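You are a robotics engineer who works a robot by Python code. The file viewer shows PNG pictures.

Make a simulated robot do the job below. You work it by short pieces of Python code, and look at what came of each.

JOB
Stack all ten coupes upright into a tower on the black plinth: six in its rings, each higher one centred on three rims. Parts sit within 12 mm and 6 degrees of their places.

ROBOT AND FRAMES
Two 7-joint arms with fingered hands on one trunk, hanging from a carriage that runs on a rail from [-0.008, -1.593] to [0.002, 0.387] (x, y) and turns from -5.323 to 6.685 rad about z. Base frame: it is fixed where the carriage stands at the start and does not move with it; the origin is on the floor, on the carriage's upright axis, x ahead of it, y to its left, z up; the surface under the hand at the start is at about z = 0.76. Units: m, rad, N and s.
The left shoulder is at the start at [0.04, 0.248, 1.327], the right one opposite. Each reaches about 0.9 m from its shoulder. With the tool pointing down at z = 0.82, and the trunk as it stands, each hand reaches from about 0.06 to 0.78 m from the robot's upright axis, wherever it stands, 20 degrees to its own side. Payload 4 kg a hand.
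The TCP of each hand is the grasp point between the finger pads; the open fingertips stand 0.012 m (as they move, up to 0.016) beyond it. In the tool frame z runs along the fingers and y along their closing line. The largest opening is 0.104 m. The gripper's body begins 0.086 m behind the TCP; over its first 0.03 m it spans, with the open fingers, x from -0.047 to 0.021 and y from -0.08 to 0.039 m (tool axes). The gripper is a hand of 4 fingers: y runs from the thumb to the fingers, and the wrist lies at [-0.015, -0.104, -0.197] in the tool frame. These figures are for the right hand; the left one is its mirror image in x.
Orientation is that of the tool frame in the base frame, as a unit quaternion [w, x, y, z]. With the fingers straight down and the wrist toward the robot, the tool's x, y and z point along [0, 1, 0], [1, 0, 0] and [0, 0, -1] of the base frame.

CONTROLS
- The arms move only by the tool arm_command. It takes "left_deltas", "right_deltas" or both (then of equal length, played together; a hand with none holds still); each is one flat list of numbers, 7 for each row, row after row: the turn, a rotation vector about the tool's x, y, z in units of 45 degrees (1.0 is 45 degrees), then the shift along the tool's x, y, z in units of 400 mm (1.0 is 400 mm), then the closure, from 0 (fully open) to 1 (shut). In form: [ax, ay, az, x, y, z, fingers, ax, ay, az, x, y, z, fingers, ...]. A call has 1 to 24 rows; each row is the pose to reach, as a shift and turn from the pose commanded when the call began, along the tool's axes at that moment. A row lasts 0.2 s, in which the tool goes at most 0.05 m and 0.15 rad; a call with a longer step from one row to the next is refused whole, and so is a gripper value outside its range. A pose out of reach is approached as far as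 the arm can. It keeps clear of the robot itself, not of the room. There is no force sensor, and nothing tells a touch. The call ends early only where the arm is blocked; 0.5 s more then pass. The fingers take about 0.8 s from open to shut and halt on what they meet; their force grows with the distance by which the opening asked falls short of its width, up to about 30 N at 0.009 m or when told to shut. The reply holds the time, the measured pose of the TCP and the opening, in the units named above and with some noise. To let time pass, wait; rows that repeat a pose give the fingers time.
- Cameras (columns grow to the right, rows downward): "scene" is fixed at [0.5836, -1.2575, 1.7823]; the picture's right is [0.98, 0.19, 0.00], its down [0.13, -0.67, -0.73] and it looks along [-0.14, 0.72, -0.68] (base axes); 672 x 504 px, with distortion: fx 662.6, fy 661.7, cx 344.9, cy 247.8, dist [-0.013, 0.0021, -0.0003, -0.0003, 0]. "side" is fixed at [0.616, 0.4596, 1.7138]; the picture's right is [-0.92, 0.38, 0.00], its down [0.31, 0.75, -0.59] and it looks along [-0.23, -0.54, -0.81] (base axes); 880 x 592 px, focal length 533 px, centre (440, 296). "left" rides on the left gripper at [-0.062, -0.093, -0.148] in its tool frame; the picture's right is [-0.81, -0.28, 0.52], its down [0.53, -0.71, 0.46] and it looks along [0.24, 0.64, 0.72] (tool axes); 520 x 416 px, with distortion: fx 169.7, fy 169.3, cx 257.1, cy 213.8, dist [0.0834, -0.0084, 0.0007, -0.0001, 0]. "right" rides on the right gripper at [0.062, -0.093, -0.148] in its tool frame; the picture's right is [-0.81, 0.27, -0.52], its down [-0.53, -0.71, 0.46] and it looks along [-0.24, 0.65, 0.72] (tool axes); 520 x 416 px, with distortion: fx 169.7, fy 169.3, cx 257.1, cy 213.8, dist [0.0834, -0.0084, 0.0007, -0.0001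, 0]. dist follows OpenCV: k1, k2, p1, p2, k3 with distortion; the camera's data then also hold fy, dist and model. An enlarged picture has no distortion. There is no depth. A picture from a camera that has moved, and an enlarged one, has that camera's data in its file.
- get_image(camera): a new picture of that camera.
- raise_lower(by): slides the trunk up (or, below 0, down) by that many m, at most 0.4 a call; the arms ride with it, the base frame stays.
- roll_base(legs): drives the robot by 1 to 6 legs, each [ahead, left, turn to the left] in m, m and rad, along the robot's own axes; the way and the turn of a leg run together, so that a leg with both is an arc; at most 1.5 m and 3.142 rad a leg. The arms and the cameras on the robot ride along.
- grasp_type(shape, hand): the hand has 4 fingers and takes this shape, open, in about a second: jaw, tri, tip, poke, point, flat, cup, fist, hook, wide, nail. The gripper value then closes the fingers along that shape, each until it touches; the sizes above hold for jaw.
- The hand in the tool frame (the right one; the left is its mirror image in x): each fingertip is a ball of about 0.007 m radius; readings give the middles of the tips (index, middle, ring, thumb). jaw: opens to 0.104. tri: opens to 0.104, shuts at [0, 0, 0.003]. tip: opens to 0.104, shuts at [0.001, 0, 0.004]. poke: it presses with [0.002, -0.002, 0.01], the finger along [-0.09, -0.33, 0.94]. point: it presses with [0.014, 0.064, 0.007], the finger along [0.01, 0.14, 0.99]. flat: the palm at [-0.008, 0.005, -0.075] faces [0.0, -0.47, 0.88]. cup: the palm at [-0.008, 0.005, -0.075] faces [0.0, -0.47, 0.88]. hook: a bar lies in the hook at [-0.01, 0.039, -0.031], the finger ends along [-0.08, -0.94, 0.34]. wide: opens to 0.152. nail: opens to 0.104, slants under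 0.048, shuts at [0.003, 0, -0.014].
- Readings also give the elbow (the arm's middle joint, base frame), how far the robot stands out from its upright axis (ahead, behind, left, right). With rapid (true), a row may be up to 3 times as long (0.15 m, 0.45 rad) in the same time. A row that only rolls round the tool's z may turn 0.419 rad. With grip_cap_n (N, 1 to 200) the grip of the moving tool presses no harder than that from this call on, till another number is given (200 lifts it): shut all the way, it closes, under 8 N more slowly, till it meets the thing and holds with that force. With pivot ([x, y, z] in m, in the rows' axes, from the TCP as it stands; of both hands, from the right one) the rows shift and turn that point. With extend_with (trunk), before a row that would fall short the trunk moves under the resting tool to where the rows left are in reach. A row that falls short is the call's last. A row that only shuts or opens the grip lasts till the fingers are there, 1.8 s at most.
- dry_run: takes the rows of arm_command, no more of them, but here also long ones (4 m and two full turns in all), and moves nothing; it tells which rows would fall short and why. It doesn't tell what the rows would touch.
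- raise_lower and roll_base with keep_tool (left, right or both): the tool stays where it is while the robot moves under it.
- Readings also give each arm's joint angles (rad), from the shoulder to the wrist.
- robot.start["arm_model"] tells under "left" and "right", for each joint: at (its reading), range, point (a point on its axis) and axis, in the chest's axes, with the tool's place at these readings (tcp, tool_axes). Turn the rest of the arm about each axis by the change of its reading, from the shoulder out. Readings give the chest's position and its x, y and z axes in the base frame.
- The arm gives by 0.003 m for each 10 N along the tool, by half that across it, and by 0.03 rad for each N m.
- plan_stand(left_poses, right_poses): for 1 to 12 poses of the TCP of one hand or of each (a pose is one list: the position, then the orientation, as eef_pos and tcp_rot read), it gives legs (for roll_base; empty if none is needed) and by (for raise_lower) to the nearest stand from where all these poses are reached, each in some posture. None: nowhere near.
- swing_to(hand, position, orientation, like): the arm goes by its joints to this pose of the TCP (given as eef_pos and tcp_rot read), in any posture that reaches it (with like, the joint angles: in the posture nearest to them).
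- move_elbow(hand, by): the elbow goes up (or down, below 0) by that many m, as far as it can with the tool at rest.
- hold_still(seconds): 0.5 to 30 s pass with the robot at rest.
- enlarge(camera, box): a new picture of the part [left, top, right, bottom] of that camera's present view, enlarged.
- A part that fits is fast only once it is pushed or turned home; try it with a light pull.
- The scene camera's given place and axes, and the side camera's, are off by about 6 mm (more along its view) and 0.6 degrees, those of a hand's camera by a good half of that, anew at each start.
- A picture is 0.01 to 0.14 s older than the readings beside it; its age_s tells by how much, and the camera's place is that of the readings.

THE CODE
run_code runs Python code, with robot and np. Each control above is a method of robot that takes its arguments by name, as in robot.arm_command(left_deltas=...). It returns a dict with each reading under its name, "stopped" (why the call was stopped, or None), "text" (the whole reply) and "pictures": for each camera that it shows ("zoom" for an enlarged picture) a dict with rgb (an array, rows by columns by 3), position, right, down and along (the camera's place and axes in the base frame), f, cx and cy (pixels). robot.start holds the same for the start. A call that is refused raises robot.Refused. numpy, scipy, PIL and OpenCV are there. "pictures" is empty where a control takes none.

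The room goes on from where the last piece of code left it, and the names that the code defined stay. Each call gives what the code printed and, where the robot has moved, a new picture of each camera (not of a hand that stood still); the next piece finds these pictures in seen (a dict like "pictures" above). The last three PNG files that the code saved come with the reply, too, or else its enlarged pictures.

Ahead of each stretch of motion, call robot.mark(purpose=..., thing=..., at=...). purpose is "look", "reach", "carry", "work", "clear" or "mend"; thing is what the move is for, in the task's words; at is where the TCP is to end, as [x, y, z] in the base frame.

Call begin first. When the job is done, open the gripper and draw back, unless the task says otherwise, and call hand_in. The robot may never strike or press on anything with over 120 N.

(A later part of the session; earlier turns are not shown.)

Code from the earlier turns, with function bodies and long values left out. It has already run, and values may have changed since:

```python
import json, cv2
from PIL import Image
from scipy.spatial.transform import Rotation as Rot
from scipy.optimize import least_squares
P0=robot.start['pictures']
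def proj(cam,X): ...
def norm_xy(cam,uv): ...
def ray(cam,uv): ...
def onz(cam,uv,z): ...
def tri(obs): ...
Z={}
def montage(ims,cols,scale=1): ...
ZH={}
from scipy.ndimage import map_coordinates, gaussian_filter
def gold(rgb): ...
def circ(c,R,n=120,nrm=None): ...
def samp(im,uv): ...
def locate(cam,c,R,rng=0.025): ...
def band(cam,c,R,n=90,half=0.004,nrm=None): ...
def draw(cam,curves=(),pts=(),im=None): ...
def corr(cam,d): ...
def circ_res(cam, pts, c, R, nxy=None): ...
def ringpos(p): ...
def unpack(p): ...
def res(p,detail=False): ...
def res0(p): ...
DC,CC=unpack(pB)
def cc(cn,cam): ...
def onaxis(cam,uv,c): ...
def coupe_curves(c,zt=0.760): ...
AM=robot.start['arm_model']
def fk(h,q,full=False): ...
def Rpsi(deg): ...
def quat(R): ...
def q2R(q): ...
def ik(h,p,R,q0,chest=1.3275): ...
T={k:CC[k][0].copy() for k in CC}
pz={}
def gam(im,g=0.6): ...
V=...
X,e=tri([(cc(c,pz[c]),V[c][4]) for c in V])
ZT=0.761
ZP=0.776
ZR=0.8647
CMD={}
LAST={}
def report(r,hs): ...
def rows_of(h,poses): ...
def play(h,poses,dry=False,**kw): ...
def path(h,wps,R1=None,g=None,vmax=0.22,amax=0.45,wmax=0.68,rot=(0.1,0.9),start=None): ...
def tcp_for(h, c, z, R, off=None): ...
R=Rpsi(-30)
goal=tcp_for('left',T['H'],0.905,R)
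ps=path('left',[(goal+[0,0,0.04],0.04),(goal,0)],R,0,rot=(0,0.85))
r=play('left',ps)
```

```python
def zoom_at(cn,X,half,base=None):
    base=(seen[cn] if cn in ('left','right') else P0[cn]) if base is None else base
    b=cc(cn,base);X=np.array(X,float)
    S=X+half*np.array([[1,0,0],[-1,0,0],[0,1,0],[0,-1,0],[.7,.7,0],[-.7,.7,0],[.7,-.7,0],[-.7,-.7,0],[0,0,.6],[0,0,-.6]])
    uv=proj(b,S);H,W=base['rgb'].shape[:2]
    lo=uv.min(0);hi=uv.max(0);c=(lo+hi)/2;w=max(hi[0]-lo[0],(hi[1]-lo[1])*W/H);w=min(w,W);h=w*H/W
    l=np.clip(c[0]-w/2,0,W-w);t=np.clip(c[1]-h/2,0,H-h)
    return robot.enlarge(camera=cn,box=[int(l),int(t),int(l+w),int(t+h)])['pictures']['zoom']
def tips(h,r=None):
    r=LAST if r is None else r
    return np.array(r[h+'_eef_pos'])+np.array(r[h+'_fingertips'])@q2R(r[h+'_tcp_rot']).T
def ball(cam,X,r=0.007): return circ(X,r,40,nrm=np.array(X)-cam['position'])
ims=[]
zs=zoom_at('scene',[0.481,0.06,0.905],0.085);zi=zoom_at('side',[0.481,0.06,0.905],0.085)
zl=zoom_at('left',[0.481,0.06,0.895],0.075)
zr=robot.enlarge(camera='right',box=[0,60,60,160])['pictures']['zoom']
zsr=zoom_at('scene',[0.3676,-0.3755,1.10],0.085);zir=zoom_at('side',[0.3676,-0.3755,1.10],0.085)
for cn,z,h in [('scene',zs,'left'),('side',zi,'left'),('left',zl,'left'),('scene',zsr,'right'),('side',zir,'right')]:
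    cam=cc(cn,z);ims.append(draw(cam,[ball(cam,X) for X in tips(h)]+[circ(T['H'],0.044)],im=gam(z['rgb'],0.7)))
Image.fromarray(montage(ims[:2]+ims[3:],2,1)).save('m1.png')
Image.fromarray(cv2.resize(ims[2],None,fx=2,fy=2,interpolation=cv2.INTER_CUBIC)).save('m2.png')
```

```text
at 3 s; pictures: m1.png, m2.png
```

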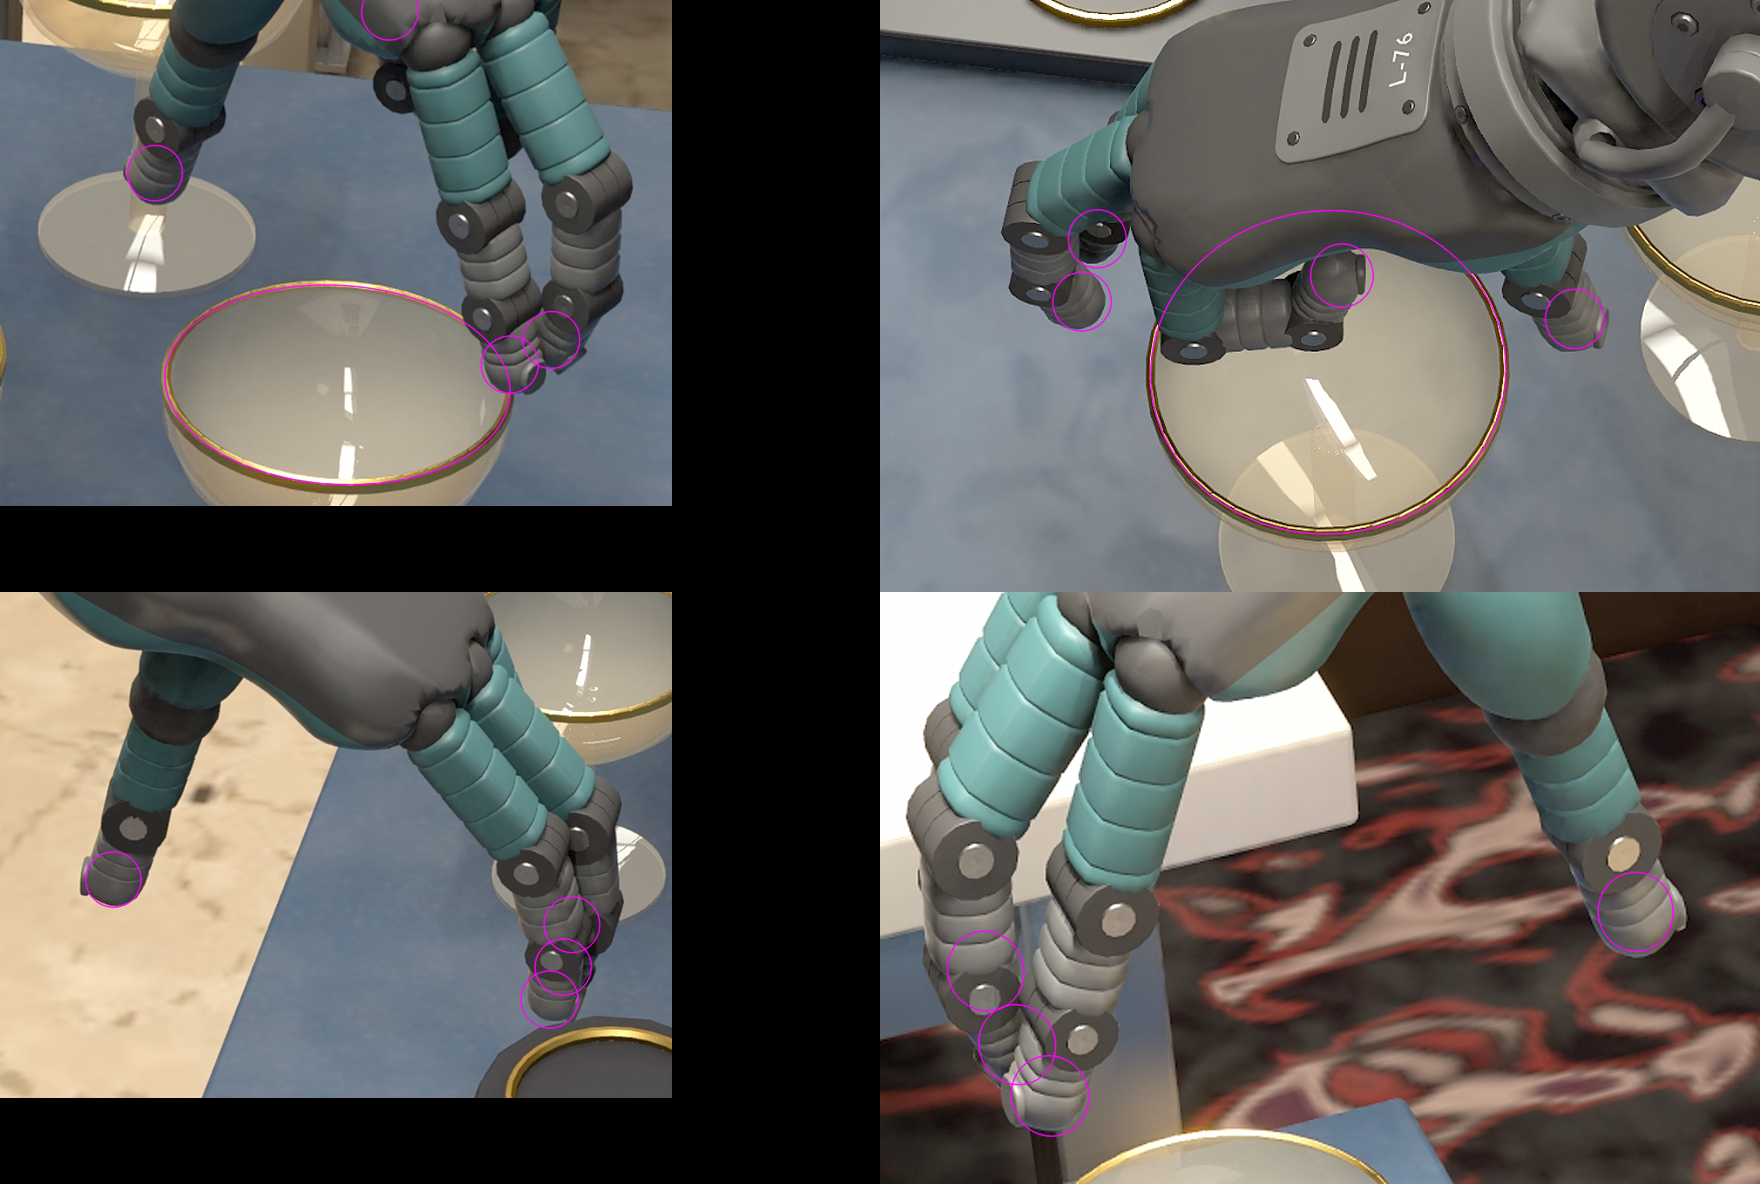

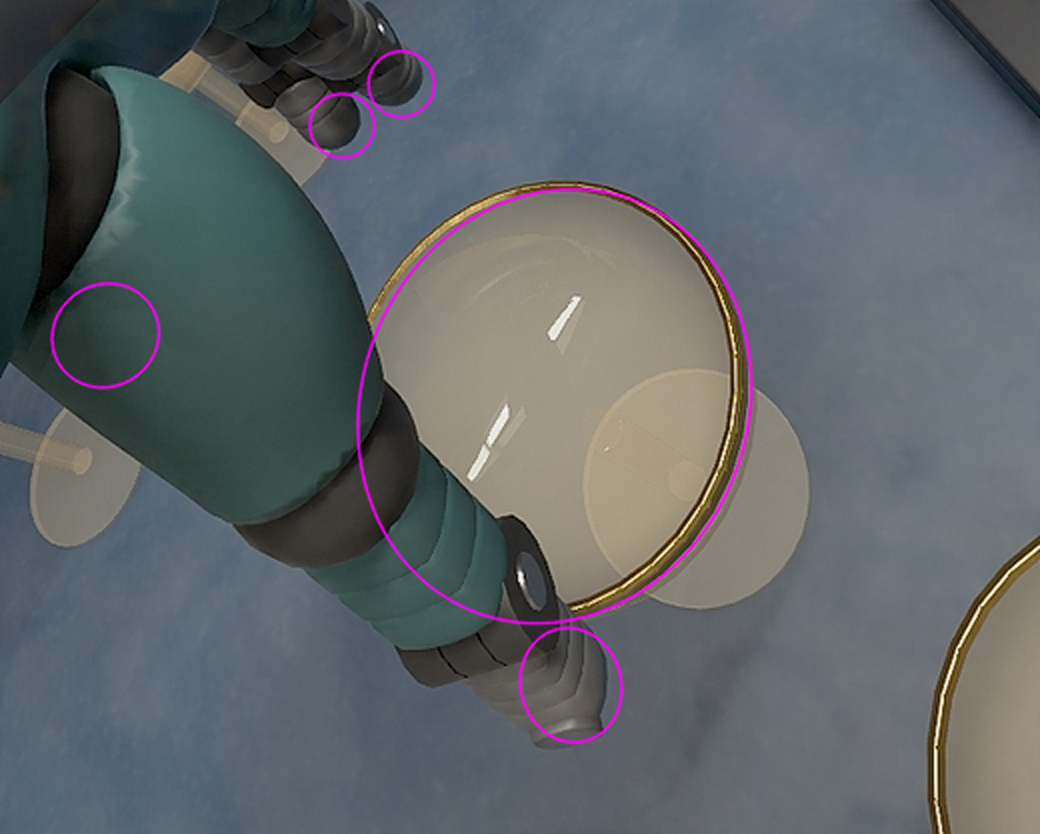

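```python
EXTRA=[]
def grab_obs(cn,keys,store=True):
    ims=[]
    for k in keys:
        c,R=CC[k]
        z=zoom_at(cn,c,R+0.012);cam=cc(cn,z)
        c2,R2,sc=locate(cam,c,R,0.006);p=band(cam,c2,R2)
        print(cn,k,np.round((c2-c)*1e3,1),round(R2,4),len(p))
        if len(p)>20 and abs(R2-R)<0.002 and store: EXTRA.append((cn,k,z,p,LAST['time']))
grab_obs('left',['H','I','r2','r3','r4','r5','r6'])
ZG=0.861
def tcp_for(h,c,z,R,off=None):
    o=np.array([0.0002 if h=='left' else -0.0002,-0.0005,0]) if off is None else off
    return np.r_[c[:2],z]-R@o
R=Rpsi(-30);goal=tcp_for('left',T['H'],ZG,R)
ps=path('left',[(goal,0)],R,0,vmax=0.08,amax=0.3)
r=play('left',ps+[(goal,R,0),(goal,R,1)],grip_cap_n=7.5);print(r['left_fingertips'])
zs=zoom_at('scene',T['H']-[0,0,0.03],0.085);zl=zoom_at('left',T['H'],0.07,base=r['pictures']['left'] if 'left' in r['pictures'] else None)
Image.fromarray(montage([gam(zs['rgb'],.7),gam(zl['rgb'],.7)],2,1.3)).save('m1.png')
```

```text
left H [2.7 0.7 0. ] 0.0442 55
left I [1.5 0.6 0. ] 0.0439 39
left r2 [ 1.5 -0.3  0. ] 0.0354 78
left r3 [2.4 1.1 0. ] 0.0351 80
left r4 [ 2.  -0.5  0. ] 0.0352 90
left r5 [ 2.1 -0.2  0. ] 0.0352 90
left r6 [1.9 0.5 0. ] 0.0351 90
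left t 5.2 pos [0.4822 0.0601 0.8605] err mm [-0.4 -0.7 -0.5] rot err [ 0.002 -0.003  0.004] w 0.0811 q [0.314, 0.482, -0.826, 1.817, 0.332, -1.058, 0.374] chest 1.3278
[[-0.0092, 0.0467, 0.0039], [0.0097, 0.0477, 0.0032], [0.0249, -0.008, -0.0552], [0.0001, -0.051, 0.0031]]
at 5 s; pictures: scene, left, side, m1.png
```

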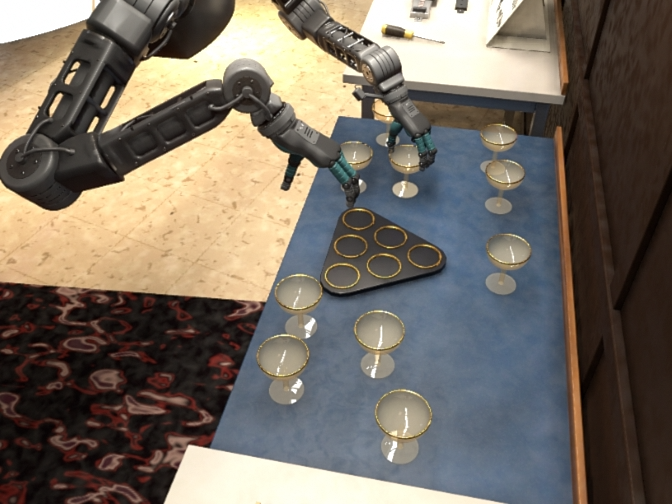

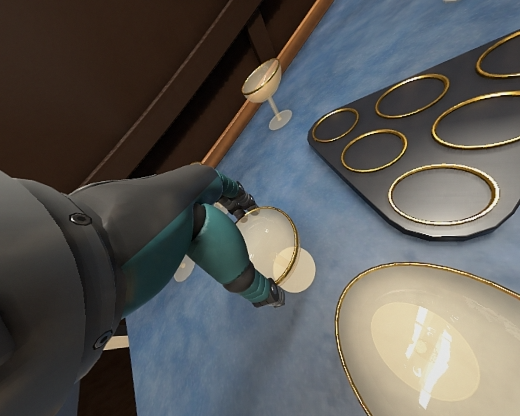

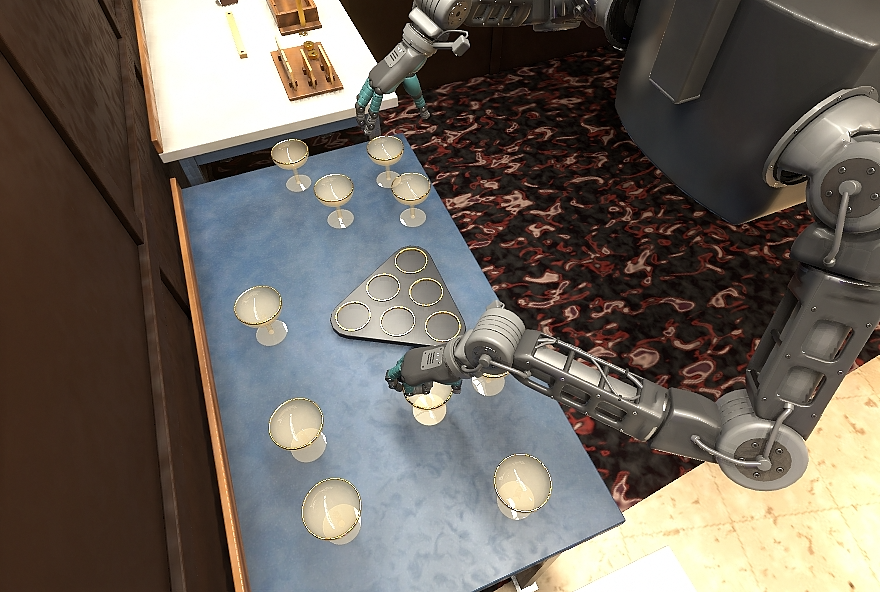

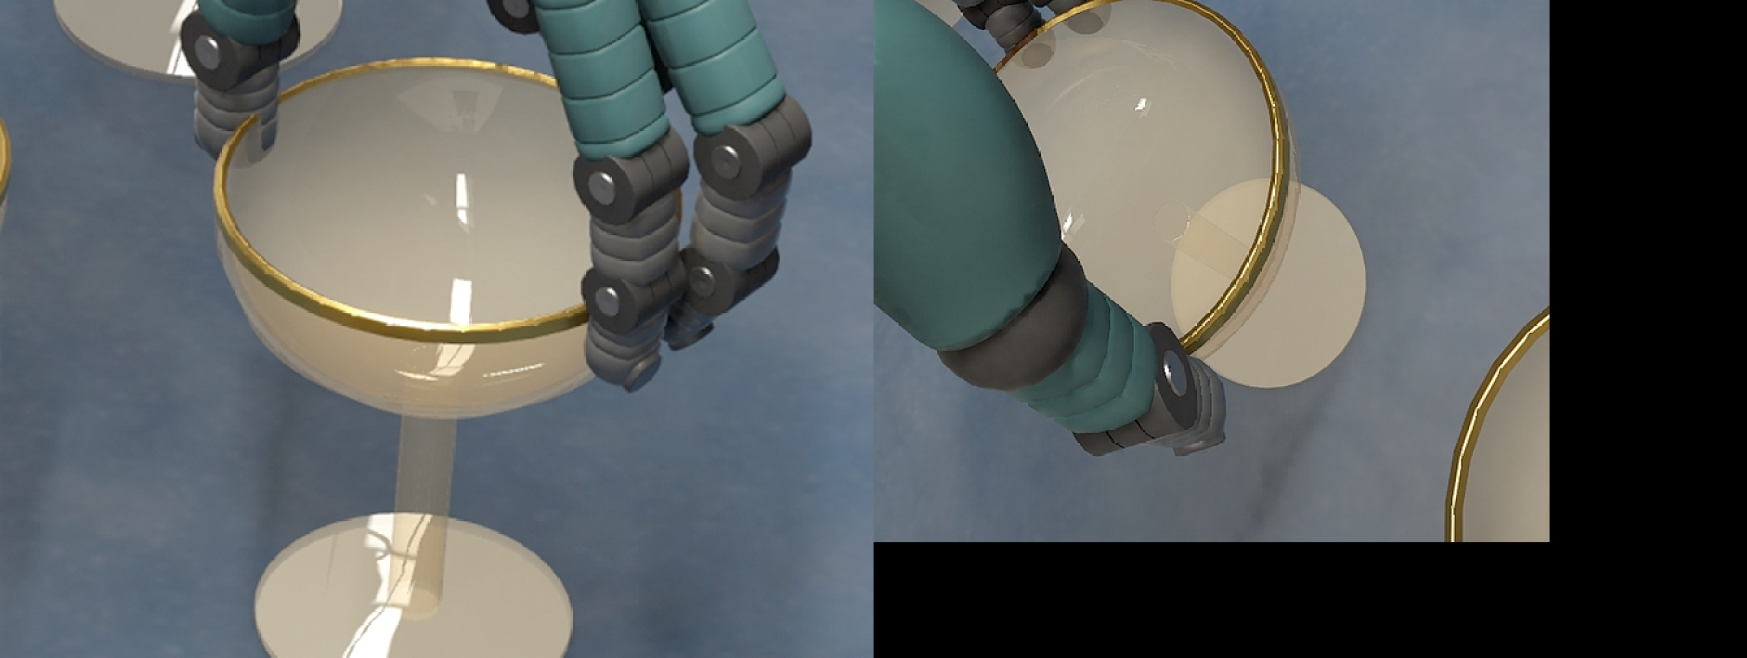

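```python
def zoom_pts(cn,S,base=None,pad=1.12):
    base=(HB[cn] if cn in ('left','right') else P0[cn]) if base is None else base
    uv=proj(cc(cn,base),S);H,W=base['rgb'].shape[:2]
    lo=uv.min(0);hi=uv.max(0);c=(lo+hi)/2;w=pad*max(hi[0]-lo[0],(hi[1]-lo[1])*W/H)+6;w=min(w,W);h=w*H/W
    l=np.clip(c[0]-w/2,0,W-w);t=np.clip(c[1]-h/2,0,H-h)
    return robot.enlarge(camera=cn,box=[int(l),int(t),int(l+w),int(t+h)])['pictures']['zoom']
HB={}
def fresh(h): HB[h]=robot.get_image(camera=h)['pictures'][h];return HB[h]
def ray_circ(cam,pts,c,R,n):
    d=ray(cam,pts);t=((c-cam['position'])@n)/(d@n);X=cam['position']+d*t[:,None]
    v=X-c;r=np.linalg.norm(v,axis=1);u=v/r[:,None];tg=np.cross(n,u)
    m=np.cross(tg,d);m/=np.linalg.norm(m,axis=1,keepdims=True)
    return (r-R)*np.abs((m*u).sum(1))
def foot_edge(cam,c,n,half=0.003,R=0.032,N=90):
    f=cam['rgb'].astype(float);im=gaussian_filter(f[...,0]*0.7+f[...,1]*0.3,0.9)
    gd,_=gold(cam['rgb'])
    ppm=cam['f']/np.dot(np.array(c)-cam['position'],cam['along'])
    uv=proj(cam,circ(c,R,N,n));t=np.roll(uv,-1,0)-np.roll(uv,1,0);t/=np.linalg.norm(t,axis=1,keepdims=True)
    nn=np.c_[t[:,1],-t[:,0]];nn*=np.sign(((uv-uv.mean(0))*nn).sum(1))[:,None]
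    s=np.arange(-half*ppm,half*ppm,0.33);pts=[];H,W=im.shape
    for p,q,tt in zip(uv,nn,t):
        L=p+s[:,None]*q
        if L.min()<2 or L[:,0].max()>W-2 or L[:,1].max()>H-2: continue
        v=(samp(im,L)+samp(im,L+tt*1.5)+samp(im,L-tt*1.5))/3;g=-np.gradient(v,s)
        i=np.argmax(g)
        if i<2 or i>len(s)-3 or g[i]<2.5: continue
        if samp(gd,L[max(0,i-9):i+1]).max()>0.5: continue
        pts.append(p+q*s[i])
    return np.array(pts).reshape(-1,2)
HF=0.0035;HR=ZR-ZT
def axis(p): n=np.array([p[3],p[4],1.]);return n/np.linalg.norm(n)
def fit_coupe(cams,p0,fixz=None,show=None,prior=(0.004,0.03)):
    p=np.array(p0,float);p0=p.copy()
    for it,(hr,hf) in enumerate([(0.006,0.005),(0.0045,0.003),(0.004,0.002)]):
        n=axis(p);ob=[]
        for cn,cam in cams:
            ob.append((cam,band(cam,p[:3]+n*HR,0.044,half=hr,nrm=n),foot_edge(cam,p[:3]+n*HF,n,hf)))
        def f(x,det=False):
            n=axis(x);o=[]
            for cam,a,b in ob:
                ra=ray_circ(cam,a,x[:3]+n*HR,0.044,n) if len(a) else np.zeros(0)
                rb=ray_circ(cam,b,x[:3]+n*HF,0.032,n) if len(b) else np.zeros(0)
                o+=[ra/0.0004,rb/0.0003]
            if det: return [(len(r),int((np.abs(r)<2).sum())) for r in o]
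            return np.concatenate(o+[(x[:3]-p0[:3])/prior[0],(x[3:]-p0[3:])/prior[1]])
        o=least_squares(f,p,loss='cauchy',f_scale=[3,1.5,1.2][it],x_scale=[.001]*3+[.01]*2);p=o.x
    n=axis(p)
    if show is not None:
        for cam,a,b in ob: show.append(draw(cam,[circ(p[:3]+n*HR,0.044,nrm=n),circ(p[:3]+n*HF,0.032,nrm=n)],[a,b],im=gam(cam['rgb'],.75)))
    return p,f(p,True)
def views(p,names):
    n=axis(p);S=np.vstack([circ(p[:3]+n*HR,0.047,16,n),circ(p[:3],0.037,16,n)])
    return [(cn,cc(cn,zoom_pts(cn,S))) for cn in names]
for k in 'ABCDEF':
    p0=np.r_[T[k][:2],ZT,0,0]
    p,d=fit_coupe([(cn,cc(cn,Z[cn,k])) for cn in('scene','side')],p0);print(k,(p-p0)*1e3,d)
fresh('left')
def grab_obs(cn,keys,store=True):
    for k in keys:
        c,R=CC[k]
        z=zoom_pts(cn,circ(c,R+0.008,16));cam=cc(cn,z)
        c2,R2,sc=locate(cam,c,R,0.006);p=band(cam,c2,R2)
        print(cn,k,np.round((c2-c)*1e3,1),round(R2,4),len(p))
        if len(p)>20 and abs(R2-R)<0.002 and store: EXTRA.append((cn,k,z,p,LAST['time']))
grab_obs('left',['I','r2','r3','r5','r6'])
p0=np.r_[T['H'][:2],ZT,0,0];sh=[]
vw=views(p0,['scene','side','left'])
p,d=fit_coupe(vw[:2],p0,show=sh);print('H',(p-p0)*1e3,d)
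p,d=fit_coupe(vw[2:],p0,show=sh);print('H hand',(p-p0)*1e3,d)
Image.fromarray(montage(sh,3,0.75)).save('m1.png')
```

```text
A [ 0.0872 -0.0427 -1.3877 -1.2838  1.3877] [(87, 87), (84, 81), (90, 45), (90, 89)]
B [ 0.1882  0.3796 -1.1129 -3.7634 -2.3421] [(90, 90), (83, 58), (90, 60), (86, 86)]
C [ 0.1441  0.1375 -1.0449 -2.7965 -1.4236] [(89, 78), (85, 73), (90, 64), (90, 90)]
D [ 0.1452  0.2553 -1.0654 -3.9614  0.0366] [(90, 82), (78, 67), (90, 57), (90, 90)]
E [ 0.0773 -0.2656 -0.9567  1.0007  1.9595] [(88, 63), (90, 90), (88, 82), (84, 73)]
F [ 0.1475  0.0718 -1.3867  0.4679 -3.9591] [(89, 20), (90, 90), (90, 90), (86, 85)]
left I [0.8 1.2 0. ] 0.0435 15
left r2 [0.8 1.9 0. ] 0.0348 66
left r3 [0.7 2.2 0. ] 0.035 84
left r5 [0.2 1.8 0. ] 0.0348 90
left r6 [-0.8  2.9  0. ] 0.0348 90
H [ -1.027    0.623   -1.3924   5.7476 -10.5562] [(54, 8), (90, 63), (36, 36), (85, 81)]
H hand [-0.3156  1.6477 -2.3128 15.6795 -7.2562] [(44, 42), (84, 81)]
at 5 s; pictures: m1.png
```

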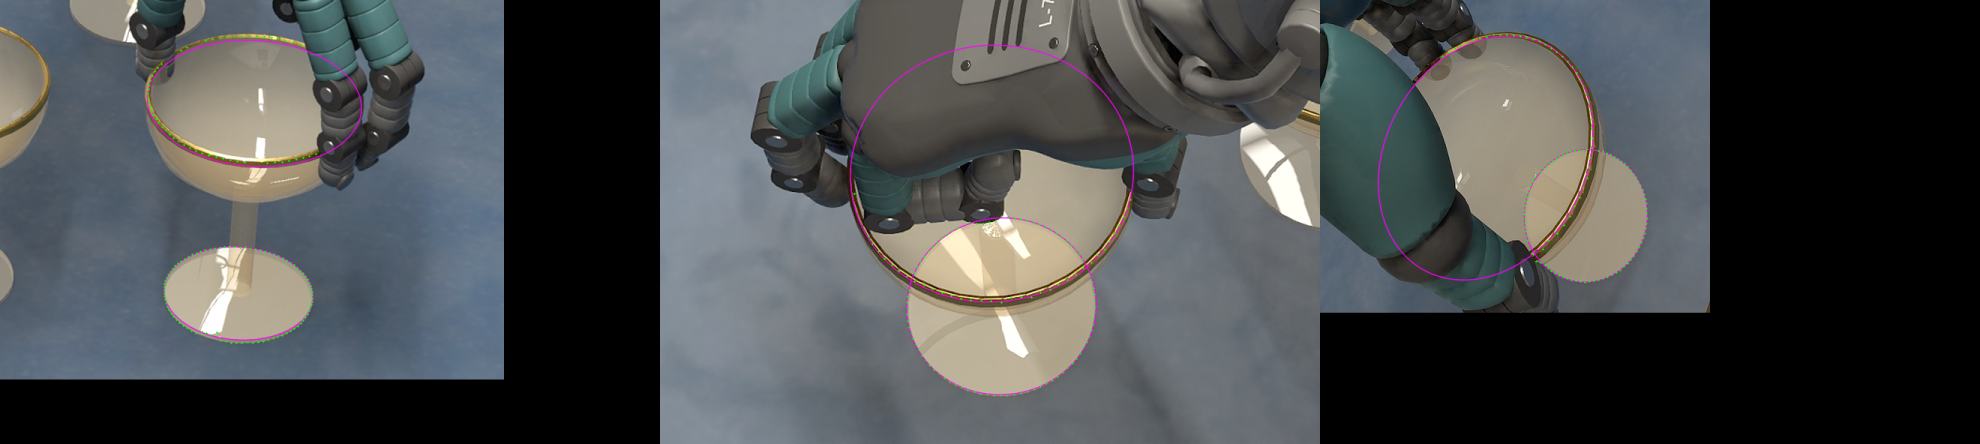

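```python
dat=[]
for (cn,k),z in list(Z.items())+list(ZH.items()):
    if k=='P':continue
    cam=cc(cn,z);c=np.r_[T[k][:2],ZT+0.002];b=foot_edge(cam,c,np.array([0,0,1.]),0.003)
    if len(b)<40: continue
    X=onz(cam,b,c[2]);dv=c-cam['position'];dv[2]=0;dv/=np.linalg.norm(dv);far=(X-c)@dv>0
    def f(x): return np.r_[ray_circ(cam,b[far],np.r_[c[:2],ZT+x[0]],x[2],np.array([0,0,1.])),ray_circ(cam,b[~far],np.r_[c[:2],ZT+x[1]],x[2],np.array([0,0,1.]))]/0.0003
    o=least_squares(f,[0.003,0.001,0.032],loss='cauchy',x_scale=0.001);print(cn,k,len(b),o.x*1e3,np.median(np.abs(o.fun)))
```

```text
scene A 88 [ 1.6011  1.4616 31.8745] 0.17547522248284064
side A 90 [ 1.7319  1.8928 31.9087] 0.20481950446103908
scene B 84 [ 1.6375  1.6916 31.9462] 0.21294630303035875
side B 87 [ 1.729   1.8268 31.9136] 0.21246032354672914
scene C 86 [ 1.7326  1.8193 31.9122] 0.11423252714856973
side C 90 [ 1.9347  2.1354 31.9239] 0.15447255706434093
scene D 77 [ 1.9904  2.1862 31.9201] 0.18176597329428656
side D 90 [ 1.7557  1.9234 31.9132] 0.14616902817478297
scene E 90 [ 1.949   2.065  31.9065] 0.21060330102446506
side E 85 [ 2.0019  2.0893 31.9005] 0.44162955405846416
scene F 90 [ 1.8853  1.8582 31.8726] 0.1665821285137971
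side F 87 [ 1.5704  1.9634 31.9691] 0.6048059174627872
scene G 84 [ 1.5966  1.6938 31.9082] 0.2372303879440637
side G 84 [ 2.5241  0.1708 31.5887] 0.6244507879439387
scene H 90 [ 1.8825  1.947  31.9085] 0.15832561535979203
side H 85 [ 1.3351  1.6758 31.9495] 0.399423983559613
scene I 67 [ 1.8175  2.1324 31.994 ] 0.3248832100644778
side I 85 [ 1.5625  1.7962 31.9447] 0.1409262572537795
scene J 90 [ 1.6528  1.7636 31.934 ] 0.1335173080113749
side J 84 [ 1.2372  1.6512 31.9518] 0.43032842835081897
left E 90 [ 1.5675  1.629  31.8931] 0.2332388017083899
left I 82 [ 1.4051  0.9372 31.8901] 0.10428466866558088
left J 90 [ 1.8848  2.0439 31.9122] 0.2279822314220638
left H 70 [ 1.7342  2.3192 31.997 ] 0.27157453996731024
left F 90 [ 1.5847  1.6827 31.9026] 0.19475030168653706
right E 90 [ 2.4805  2.3412 31.903 ] 0.3155253044981975
right F 90 [ 2.5068  2.533  31.9414] 0.14510560357276073
right G 90 [ 2.538   2.4945 31.9242] 0.232407153871243
right D 79 [ 2.2219  2.3723 31.8135] 0.16904309158231454
right B 85 [ 2.1017  2.1426 31.8306] 0.06843572724356431
right H 63 [ 2.0254  2.6088 32.1459] 0.2349935156526861
at 5 s; pictures: none, as the robot has not moved
```

```python
ZT=0.7603;HF=0.0026;HR=ZR-ZT;HC=0.105
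def fit_coupe(cams,p0,show=None,prior=(0.004,0.03)):
    p=np.array(p0,float);p0=p.copy()
    for it,(hr,hf) in enumerate([(0.007,0.005),(0.0045,0.003),(0.004,0.0015)]):
        n=axis(p);ob=[]
        for cn,cam in cams:
            ob.append((cam,band(cam,p[:3]+n*HR,0.044,half=hr,nrm=n),foot_edge(cam,p[:3]+n*HF,n,hf)))
        def f(x,det=False):
            n=axis(x);o=[]
            for cam,a,b in ob:
                ra=ray_circ(cam,a,x[:3]+n*HR,0.044,n) if len(a) else np.zeros(0)
                rb=ray_circ(cam,b,x[:3]+n*HF,0.0319,n) if len(b) else np.zeros(0)
                o+=[ra/0.0005,rb/0.0003]
            if det: return [(len(r),int((np.abs(r)<2).sum())) for r in o]
            return np.concatenate(o+[(x[:3]-p0[:3])/prior[0],(x[3:]-p0[3:])/prior[1]])
        o=least_squares(f,p,loss='cauchy',f_scale=[3,1.5,1.2][it],x_scale=[.001]*3+[.01]*2);p=o.x
    n=axis(p)
    if show is not None:
        for cam,a,b in ob: show.append(draw(cam,[circ(p[:3]+n*HR,0.044,nrm=n),circ(p[:3]+n*HF,0.0319,nrm=n)],[a,b],im=gam(cam['rgb'],.75)))
    return p,f(p,True)
p0=np.r_[T['H'][:2],ZT,0,0]
p,d=fit_coupe(vw[:2],p0);print('H',(p-p0)*1e3,d)
HOLD={}
def set_hold(h,p):
    P,R,_=CMD[h];HOLD[h]=(R.T@(p[:3]-P),R.T@axis(p))
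def held_guess(h):
    P,R,_=CMD[h];n=R@HOLD[h][1];return np.r_[P+R@HOLD[h][0],n[0]/n[2],n[1]/n[2]]
set_hold('left',p);print(HOLD)
R=Rpsi(-30);dest=np.r_[T['r5'][:2],ZP]
place=dest-R@HOLD['left'][0];hover=place+[0,0,0.012]
robot.mark(purpose='carry',thing='coupe',at=list(map(float,place)))
s=CMD['left'][0]
ps=path('left',[(np.r_[s[:2],0.925],0.045),(np.r_[hover[:2],0.925],0.04),(hover,0)],R,1,vmax=0.18,amax=0.35);print(len(ps))
r=play('left',ps);print(r['left_fingertips'])
fresh('left');p0=held_guess('left');sh=[]
vw=views(p0,['scene','side','left'])
p,d=fit_coupe(vw[:2],p0,show=sh);print('fixed',(p-np.r_[dest,0,0])*1e3,d)
p2,d=fit_coupe(vw[2:],p0,show=sh);print('hand',(p2-np.r_[dest,0,0])*1e3,d)
Image.fromarray(montage(sh,3,0.75)).save('m1.png')
```

```text
H [-1.0229  0.6737  0.1753  6.63   -8.9157] [(54, 54), (85, 62), (36, 36), (86, 81)]
{'left': (array([ 0.0003, -0.0017,  0.1005]), array([-0.0044,  0.0102, -0.9999]))}
11
left t 7.9 pos [ 0.4746 -0.1396  0.8885] err mm [ 1.   0.4 -0. ] rot err [ 0.003 -0.005  0.004] w 0.0805 q [0.485, 0.002, -1.025, 1.513, 0.084, -1.204, 0.56] chest 1.3273
[[-0.0092, 0.0467, 0.0039], [0.0091, 0.0486, 0.0039], [0.0253, -0.0052, -0.0656], [0.0002, -0.0489, 0.003]]
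fixed [ 1.8578  0.4314 12.5706 11.5276 -8.9907] [(55, 55), (88, 63), (36, 36), (74, 61)]
hand [ 2.7194 -0.5608 12.9829  9.2667 -7.5371] [(35, 33), (82, 77)]
at 8 s; pictures: scene, left, side, m1.png
```

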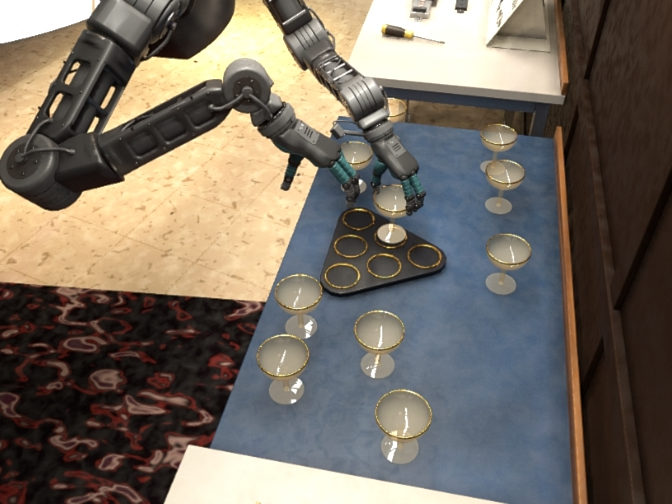

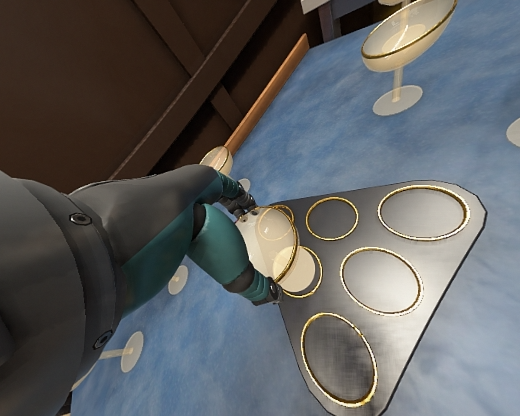

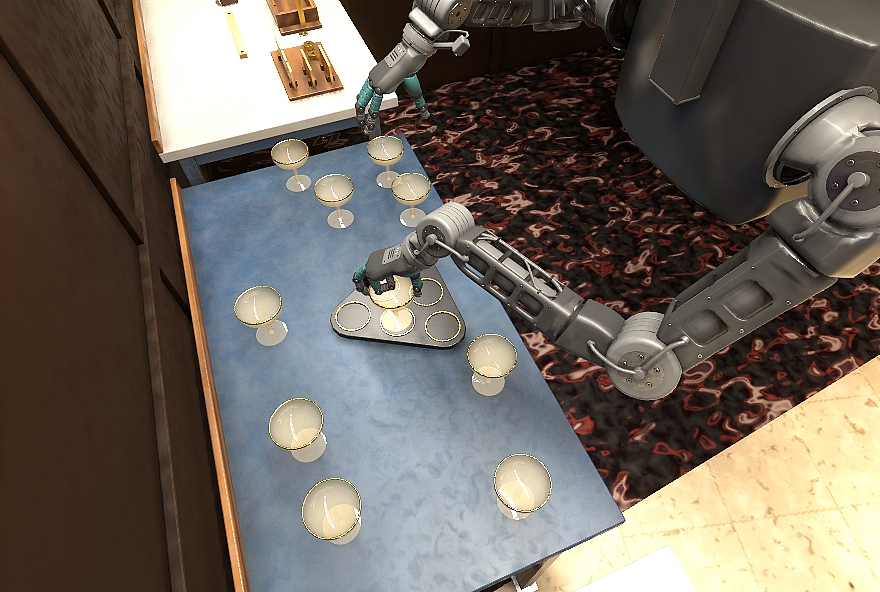

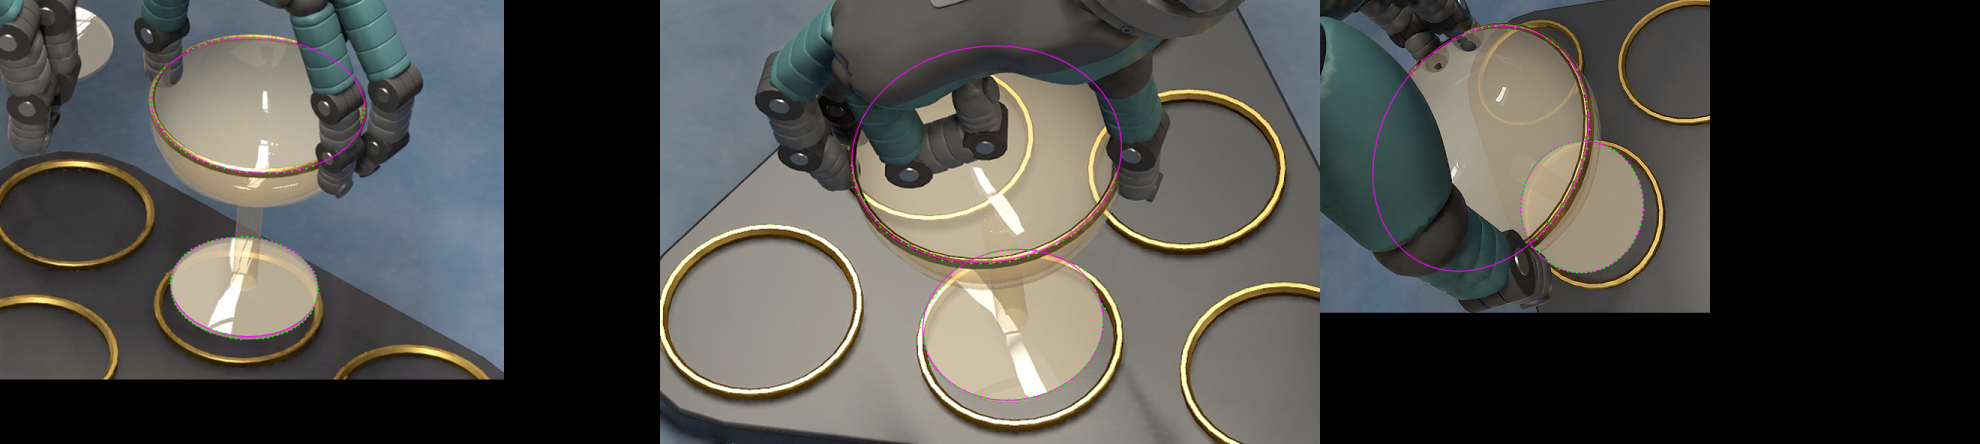

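```python
def level_R(h,p):
    n=axis(p);v=np.cross(n,[0,0,1.]);return Rot.from_rotvec(v).as_matrix()@CMD[h][1]
def set_down(h,p,dest,dz=-0.0002):
    set_hold(h,p);R1=level_R(h,p)
    place=np.array(dest)+[0,0,dz]-R1@HOLD[h][0]
    s,R0,g=CMD[h];H=s[2]-place[2];ps=[]
    rv=Rot.from_matrix(R1@R0.T).as_rotvec()
    for a,b in [(0.6,0.2),(1,0.45),(1,0.7),(1,0.9),(1,1)]:
        P=s+(place-s)*a;P[2]=s[2]-H*b
        ps.append((P,Rot.from_rotvec(rv*a).as_matrix()@R0,g))
    return play(h,ps)
def measure(h,dest,names=('scene','side'),save=True,p0=None):
    p0=held_guess(h) if p0 is None else p0;sh=[]
    vw=views(p0,names);p,d=fit_coupe(vw,p0,show=sh)
    print('foot off mm',np.round((p[:3]-dest)*1e3,2),'tilt deg',np.round(np.degrees(p[3:]),2),d)
    if save: Image.fromarray(montage(sh,len(sh),0.9)).save('m1.png')
    return p
r=set_down('left',p,dest)
p=measure('left',dest)
```

```text
left t 9.2 pos [ 0.4715 -0.14    0.8757] err mm [ 1.  -0.5 -0.1] rot err [-0.005 -0.001  0.004] w 0.0806 q [0.464, 0.012, -1.031, 1.503, 0.063, -1.159, 0.572] chest 1.3274
foot off mm [ 0.41 -0.17  0.32] tilt deg [-0.01 -0.01] [(58, 58), (90, 89), (35, 35), (75, 35)]
at 9 s; pictures: scene, left, side, m1.png
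```

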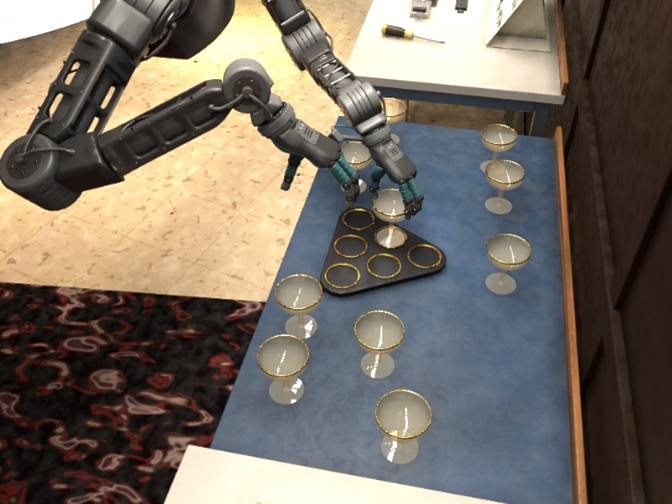

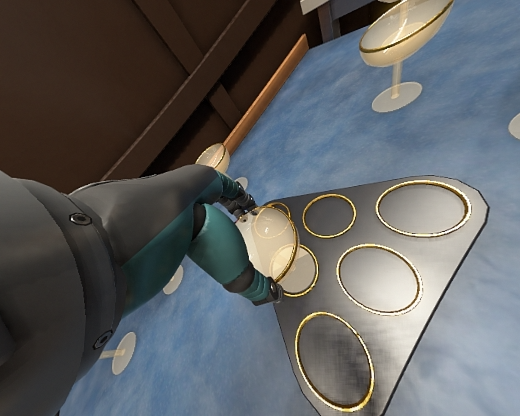

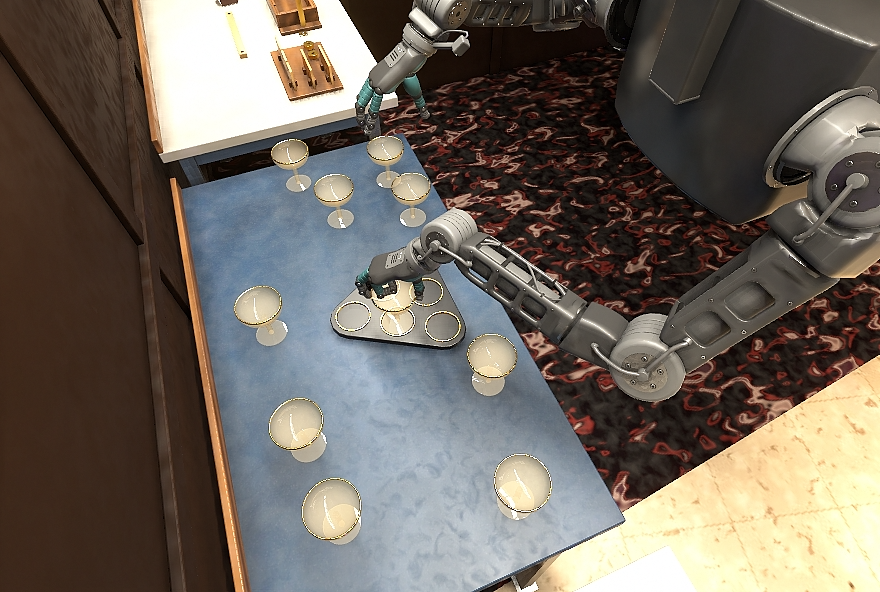

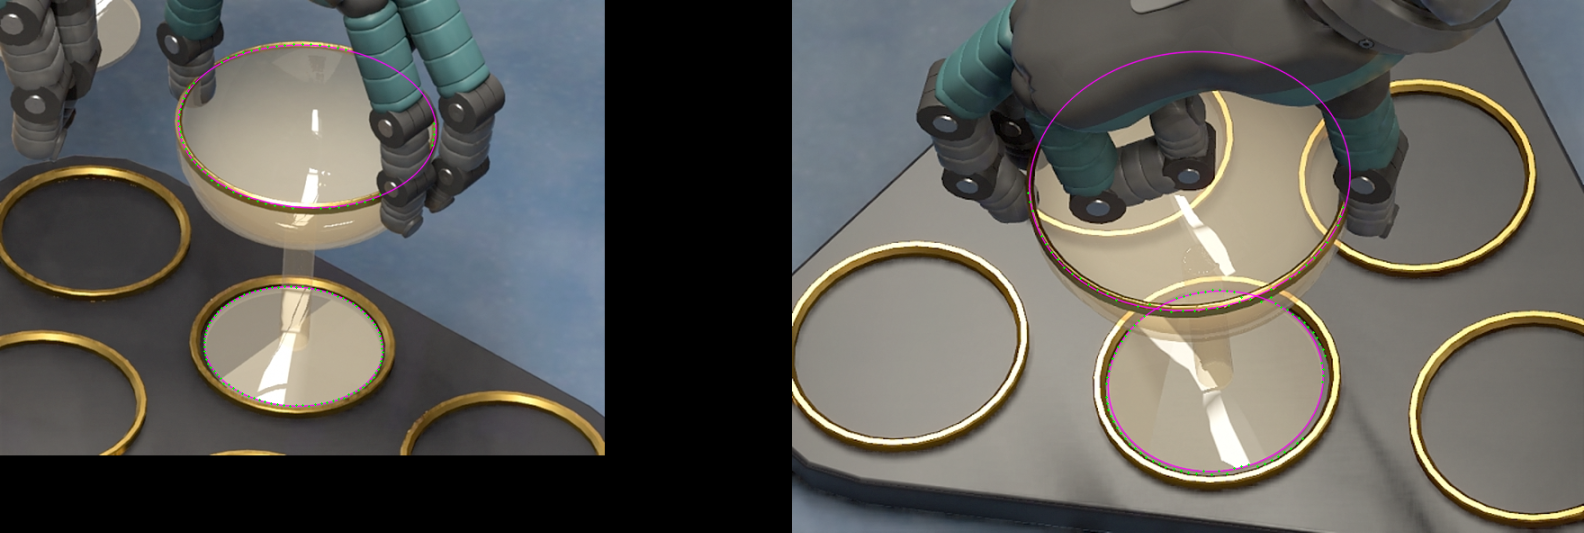

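```python
def path(h,wps,R1=None,g=None,vmax=0.22,amax=0.45,wmax=0.68,rot=(0.1,0.9),start=None,slow=(0.0,0.0)):
    p0,R0,g0=CMD[h] if start is None else start
    R1=R0 if R1 is None else R1;g=g0 if g is None else g
    P=[np.array(p0,float)]+[np.array(w[0],float) for w in wps];B=[0]+[w[1] for w in wps]
    pts=[P[0]]
    for i in range(1,len(P)-1):
        a=P[i-1]-P[i];b=P[i+1]-P[i];la=np.linalg.norm(a);lb=np.linalg.norm(b)
        bi,bo=B[i] if isinstance(B[i],tuple) else (B[i],B[i])
        ra=min(bi,la*(0.98 if i==1 else 0.5));rb=min(bo,lb*(0.98 if i==len(P)-2 else 0.5))
        A=P[i]+a/la*ra;C=P[i]+b/lb*rb
        for t in np.linspace(0,1,30): pts.append((1-t)**2*A+2*t*(1-t)*P[i]+t*t*C)
    pts.append(P[-1]);pts=np.array(pts)
    s=np.r_[0,np.cumsum(np.linalg.norm(np.diff(pts,axis=0),axis=1)+1e-9)];L=s[-1]
    rv=Rot.from_matrix(R1@R0.T).as_rotvec();ang=np.linalg.norm(rv)
    S=np.linspace(0,L,400);ds=S[1]
    u=np.clip((S/L-rot[0])/(rot[1]-rot[0]),0,1);f=gaussian_filter(u,12,mode='nearest');f=(f-f[0])/(f[-1]-f[0])
    v=np.minimum(vmax,wmax/np.maximum(np.gradient(f,ds)*ang,1e-9))
    X=np.c_[[np.interp(S,s,pts[:,i]) for i in range(3)]].T
    tg=gaussian_filter(np.gradient(X,ds,axis=0),(6,0),mode='nearest');kap=np.linalg.norm(np.gradient(tg,ds,axis=0),axis=1)
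    v=np.minimum(v,np.sqrt(0.7/np.maximum(kap,1e-6)))
    v[S<slow[0]]=np.minimum(v[S<slow[0]],0.075);v[L-S<slow[1]]=np.minimum(v[L-S<slow[1]],0.075)
    v[0]=v[-1]=0
    for i in range(1,400): v[i]=min(v[i],np.sqrt(v[i-1]**2+2*amax*ds))
    for i in range(398,-1,-1): v[i]=min(v[i],np.sqrt(v[i+1]**2+2*amax*0.7*ds))
    t=np.r_[0,np.cumsum(2*ds/(v[1:]+v[:-1]))];n=int(np.ceil(t[-1]/0.2))
    out=[]
    for tt in np.linspace(0,t[-1],n+1)[1:]:
        ss=np.interp(tt,t,S)
        out.append((np.array([np.interp(ss,s,pts[:,i]) for i in range(3)]),Rot.from_rotvec(rv*np.interp(ss,S,f)).as_matrix()@R0,g))
    return out
fl=lambda v:[float(x) for x in v]
def release(h,up=0.04):
    P,R,_=CMD[h];goal=P+[0,0,up]
    robot.mark(purpose='clear',thing='coupe',at=fl(goal))
    ps=[(P,R,0)]+path(h,[(goal,0)],R,0,vmax=0.1,amax=0.3)
    r=play(h,ps);return r
STAND={}
def check(name,dest,save=False,names=('scene','side')):
    p0=np.r_[dest,0,0];sh=[];p,d=fit_coupe(views(p0,names),p0,show=sh)
    print('check',name,'off mm',np.round((p[:3]-dest)*1e3,2),'tilt',np.round(np.degrees(p[3:]),2),d);STAND[name]=p
    if save: Image.fromarray(montage(sh,len(sh),0.9)).save('chk_%s.png'%name)
    return p
def reach_plan(h,k,psi,ztr,via=(),g=0):
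    R=Rpsi(psi);goal=tcp_for(h,T[k],ZG,R);s=CMD[h][0]
    w=[(np.array(v,float),0.08) for v in via]+[(np.r_[goal[:2],ztr],(0.07,ztr-0.895)),(goal,0)]
    return path(h,w,R,0,rot=(0.0,0.75),slow=(0,0.035)),goal,R
def grasp(h,k,psi,ztr=0.935,via=()):
    ps,goal,R=reach_plan(h,k,psi,ztr,via);print('rows',len(ps))
    robot.mark(purpose='reach',thing='coupe',at=fl(goal))
    r=play(h,ps+[(goal,R,0),(goal,R,1)],grip_cap_n=7.5);print(r[h+'_fingertips'])
    return r
release('left')
check('r5',dest)
if np.linalg.norm(STAND['r5'][:3]-dest)<0.003:
    grasp('left','I',-45)
    p=measure('left',np.r_[T['I'][:2],ZT],p0=np.r_[T['I'][:2],ZT,0,0]);set_hold('left',p);print(HOLD)
```

```text
left t 11.5 pos [ 0.4702 -0.1413  0.915 ] err mm [-0.3 -1.8 -0.8] rot err [-0.002 -0.002  0.004] w 0.104 q [0.485, 0.009, -1.009, 1.587, 0.086, -1.258, 0.557] chest 1.3273
check r5 off mm [ 0.31 -0.13  0.38] tilt [ 0.04 -0.05] [(68, 68), (90, 89), (61, 59), (76, 37)]
rows 11
left t 15.5 pos [0.3527 0.0498 0.8614] err mm [-0.1 -0.3  0.4] rot err [0.    0.    0.003] w 0.0821 q [0.155, 0.674, -0.937, 2.126, 0.325, -1.009, 0.311] chest 1.3274
[[-0.0087, 0.0475, 0.0035], [0.0088, 0.0491, 0.0044], [0.0253, -0.0059, -0.0595], [0.0003, -0.0481, 0.0034]]
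foot off mm [ 0.56 -2.41  0.42] tilt deg [ 0.95 -0.15] [(21, 21), (59, 41), (42, 42), (87, 87)]
{'left': (array([-0.0011,  0.0016,  0.1003]), array([ 0.01  ,  0.0136, -0.9999]))}
at 16 s; pictures: scene, left, side, m1.png
```

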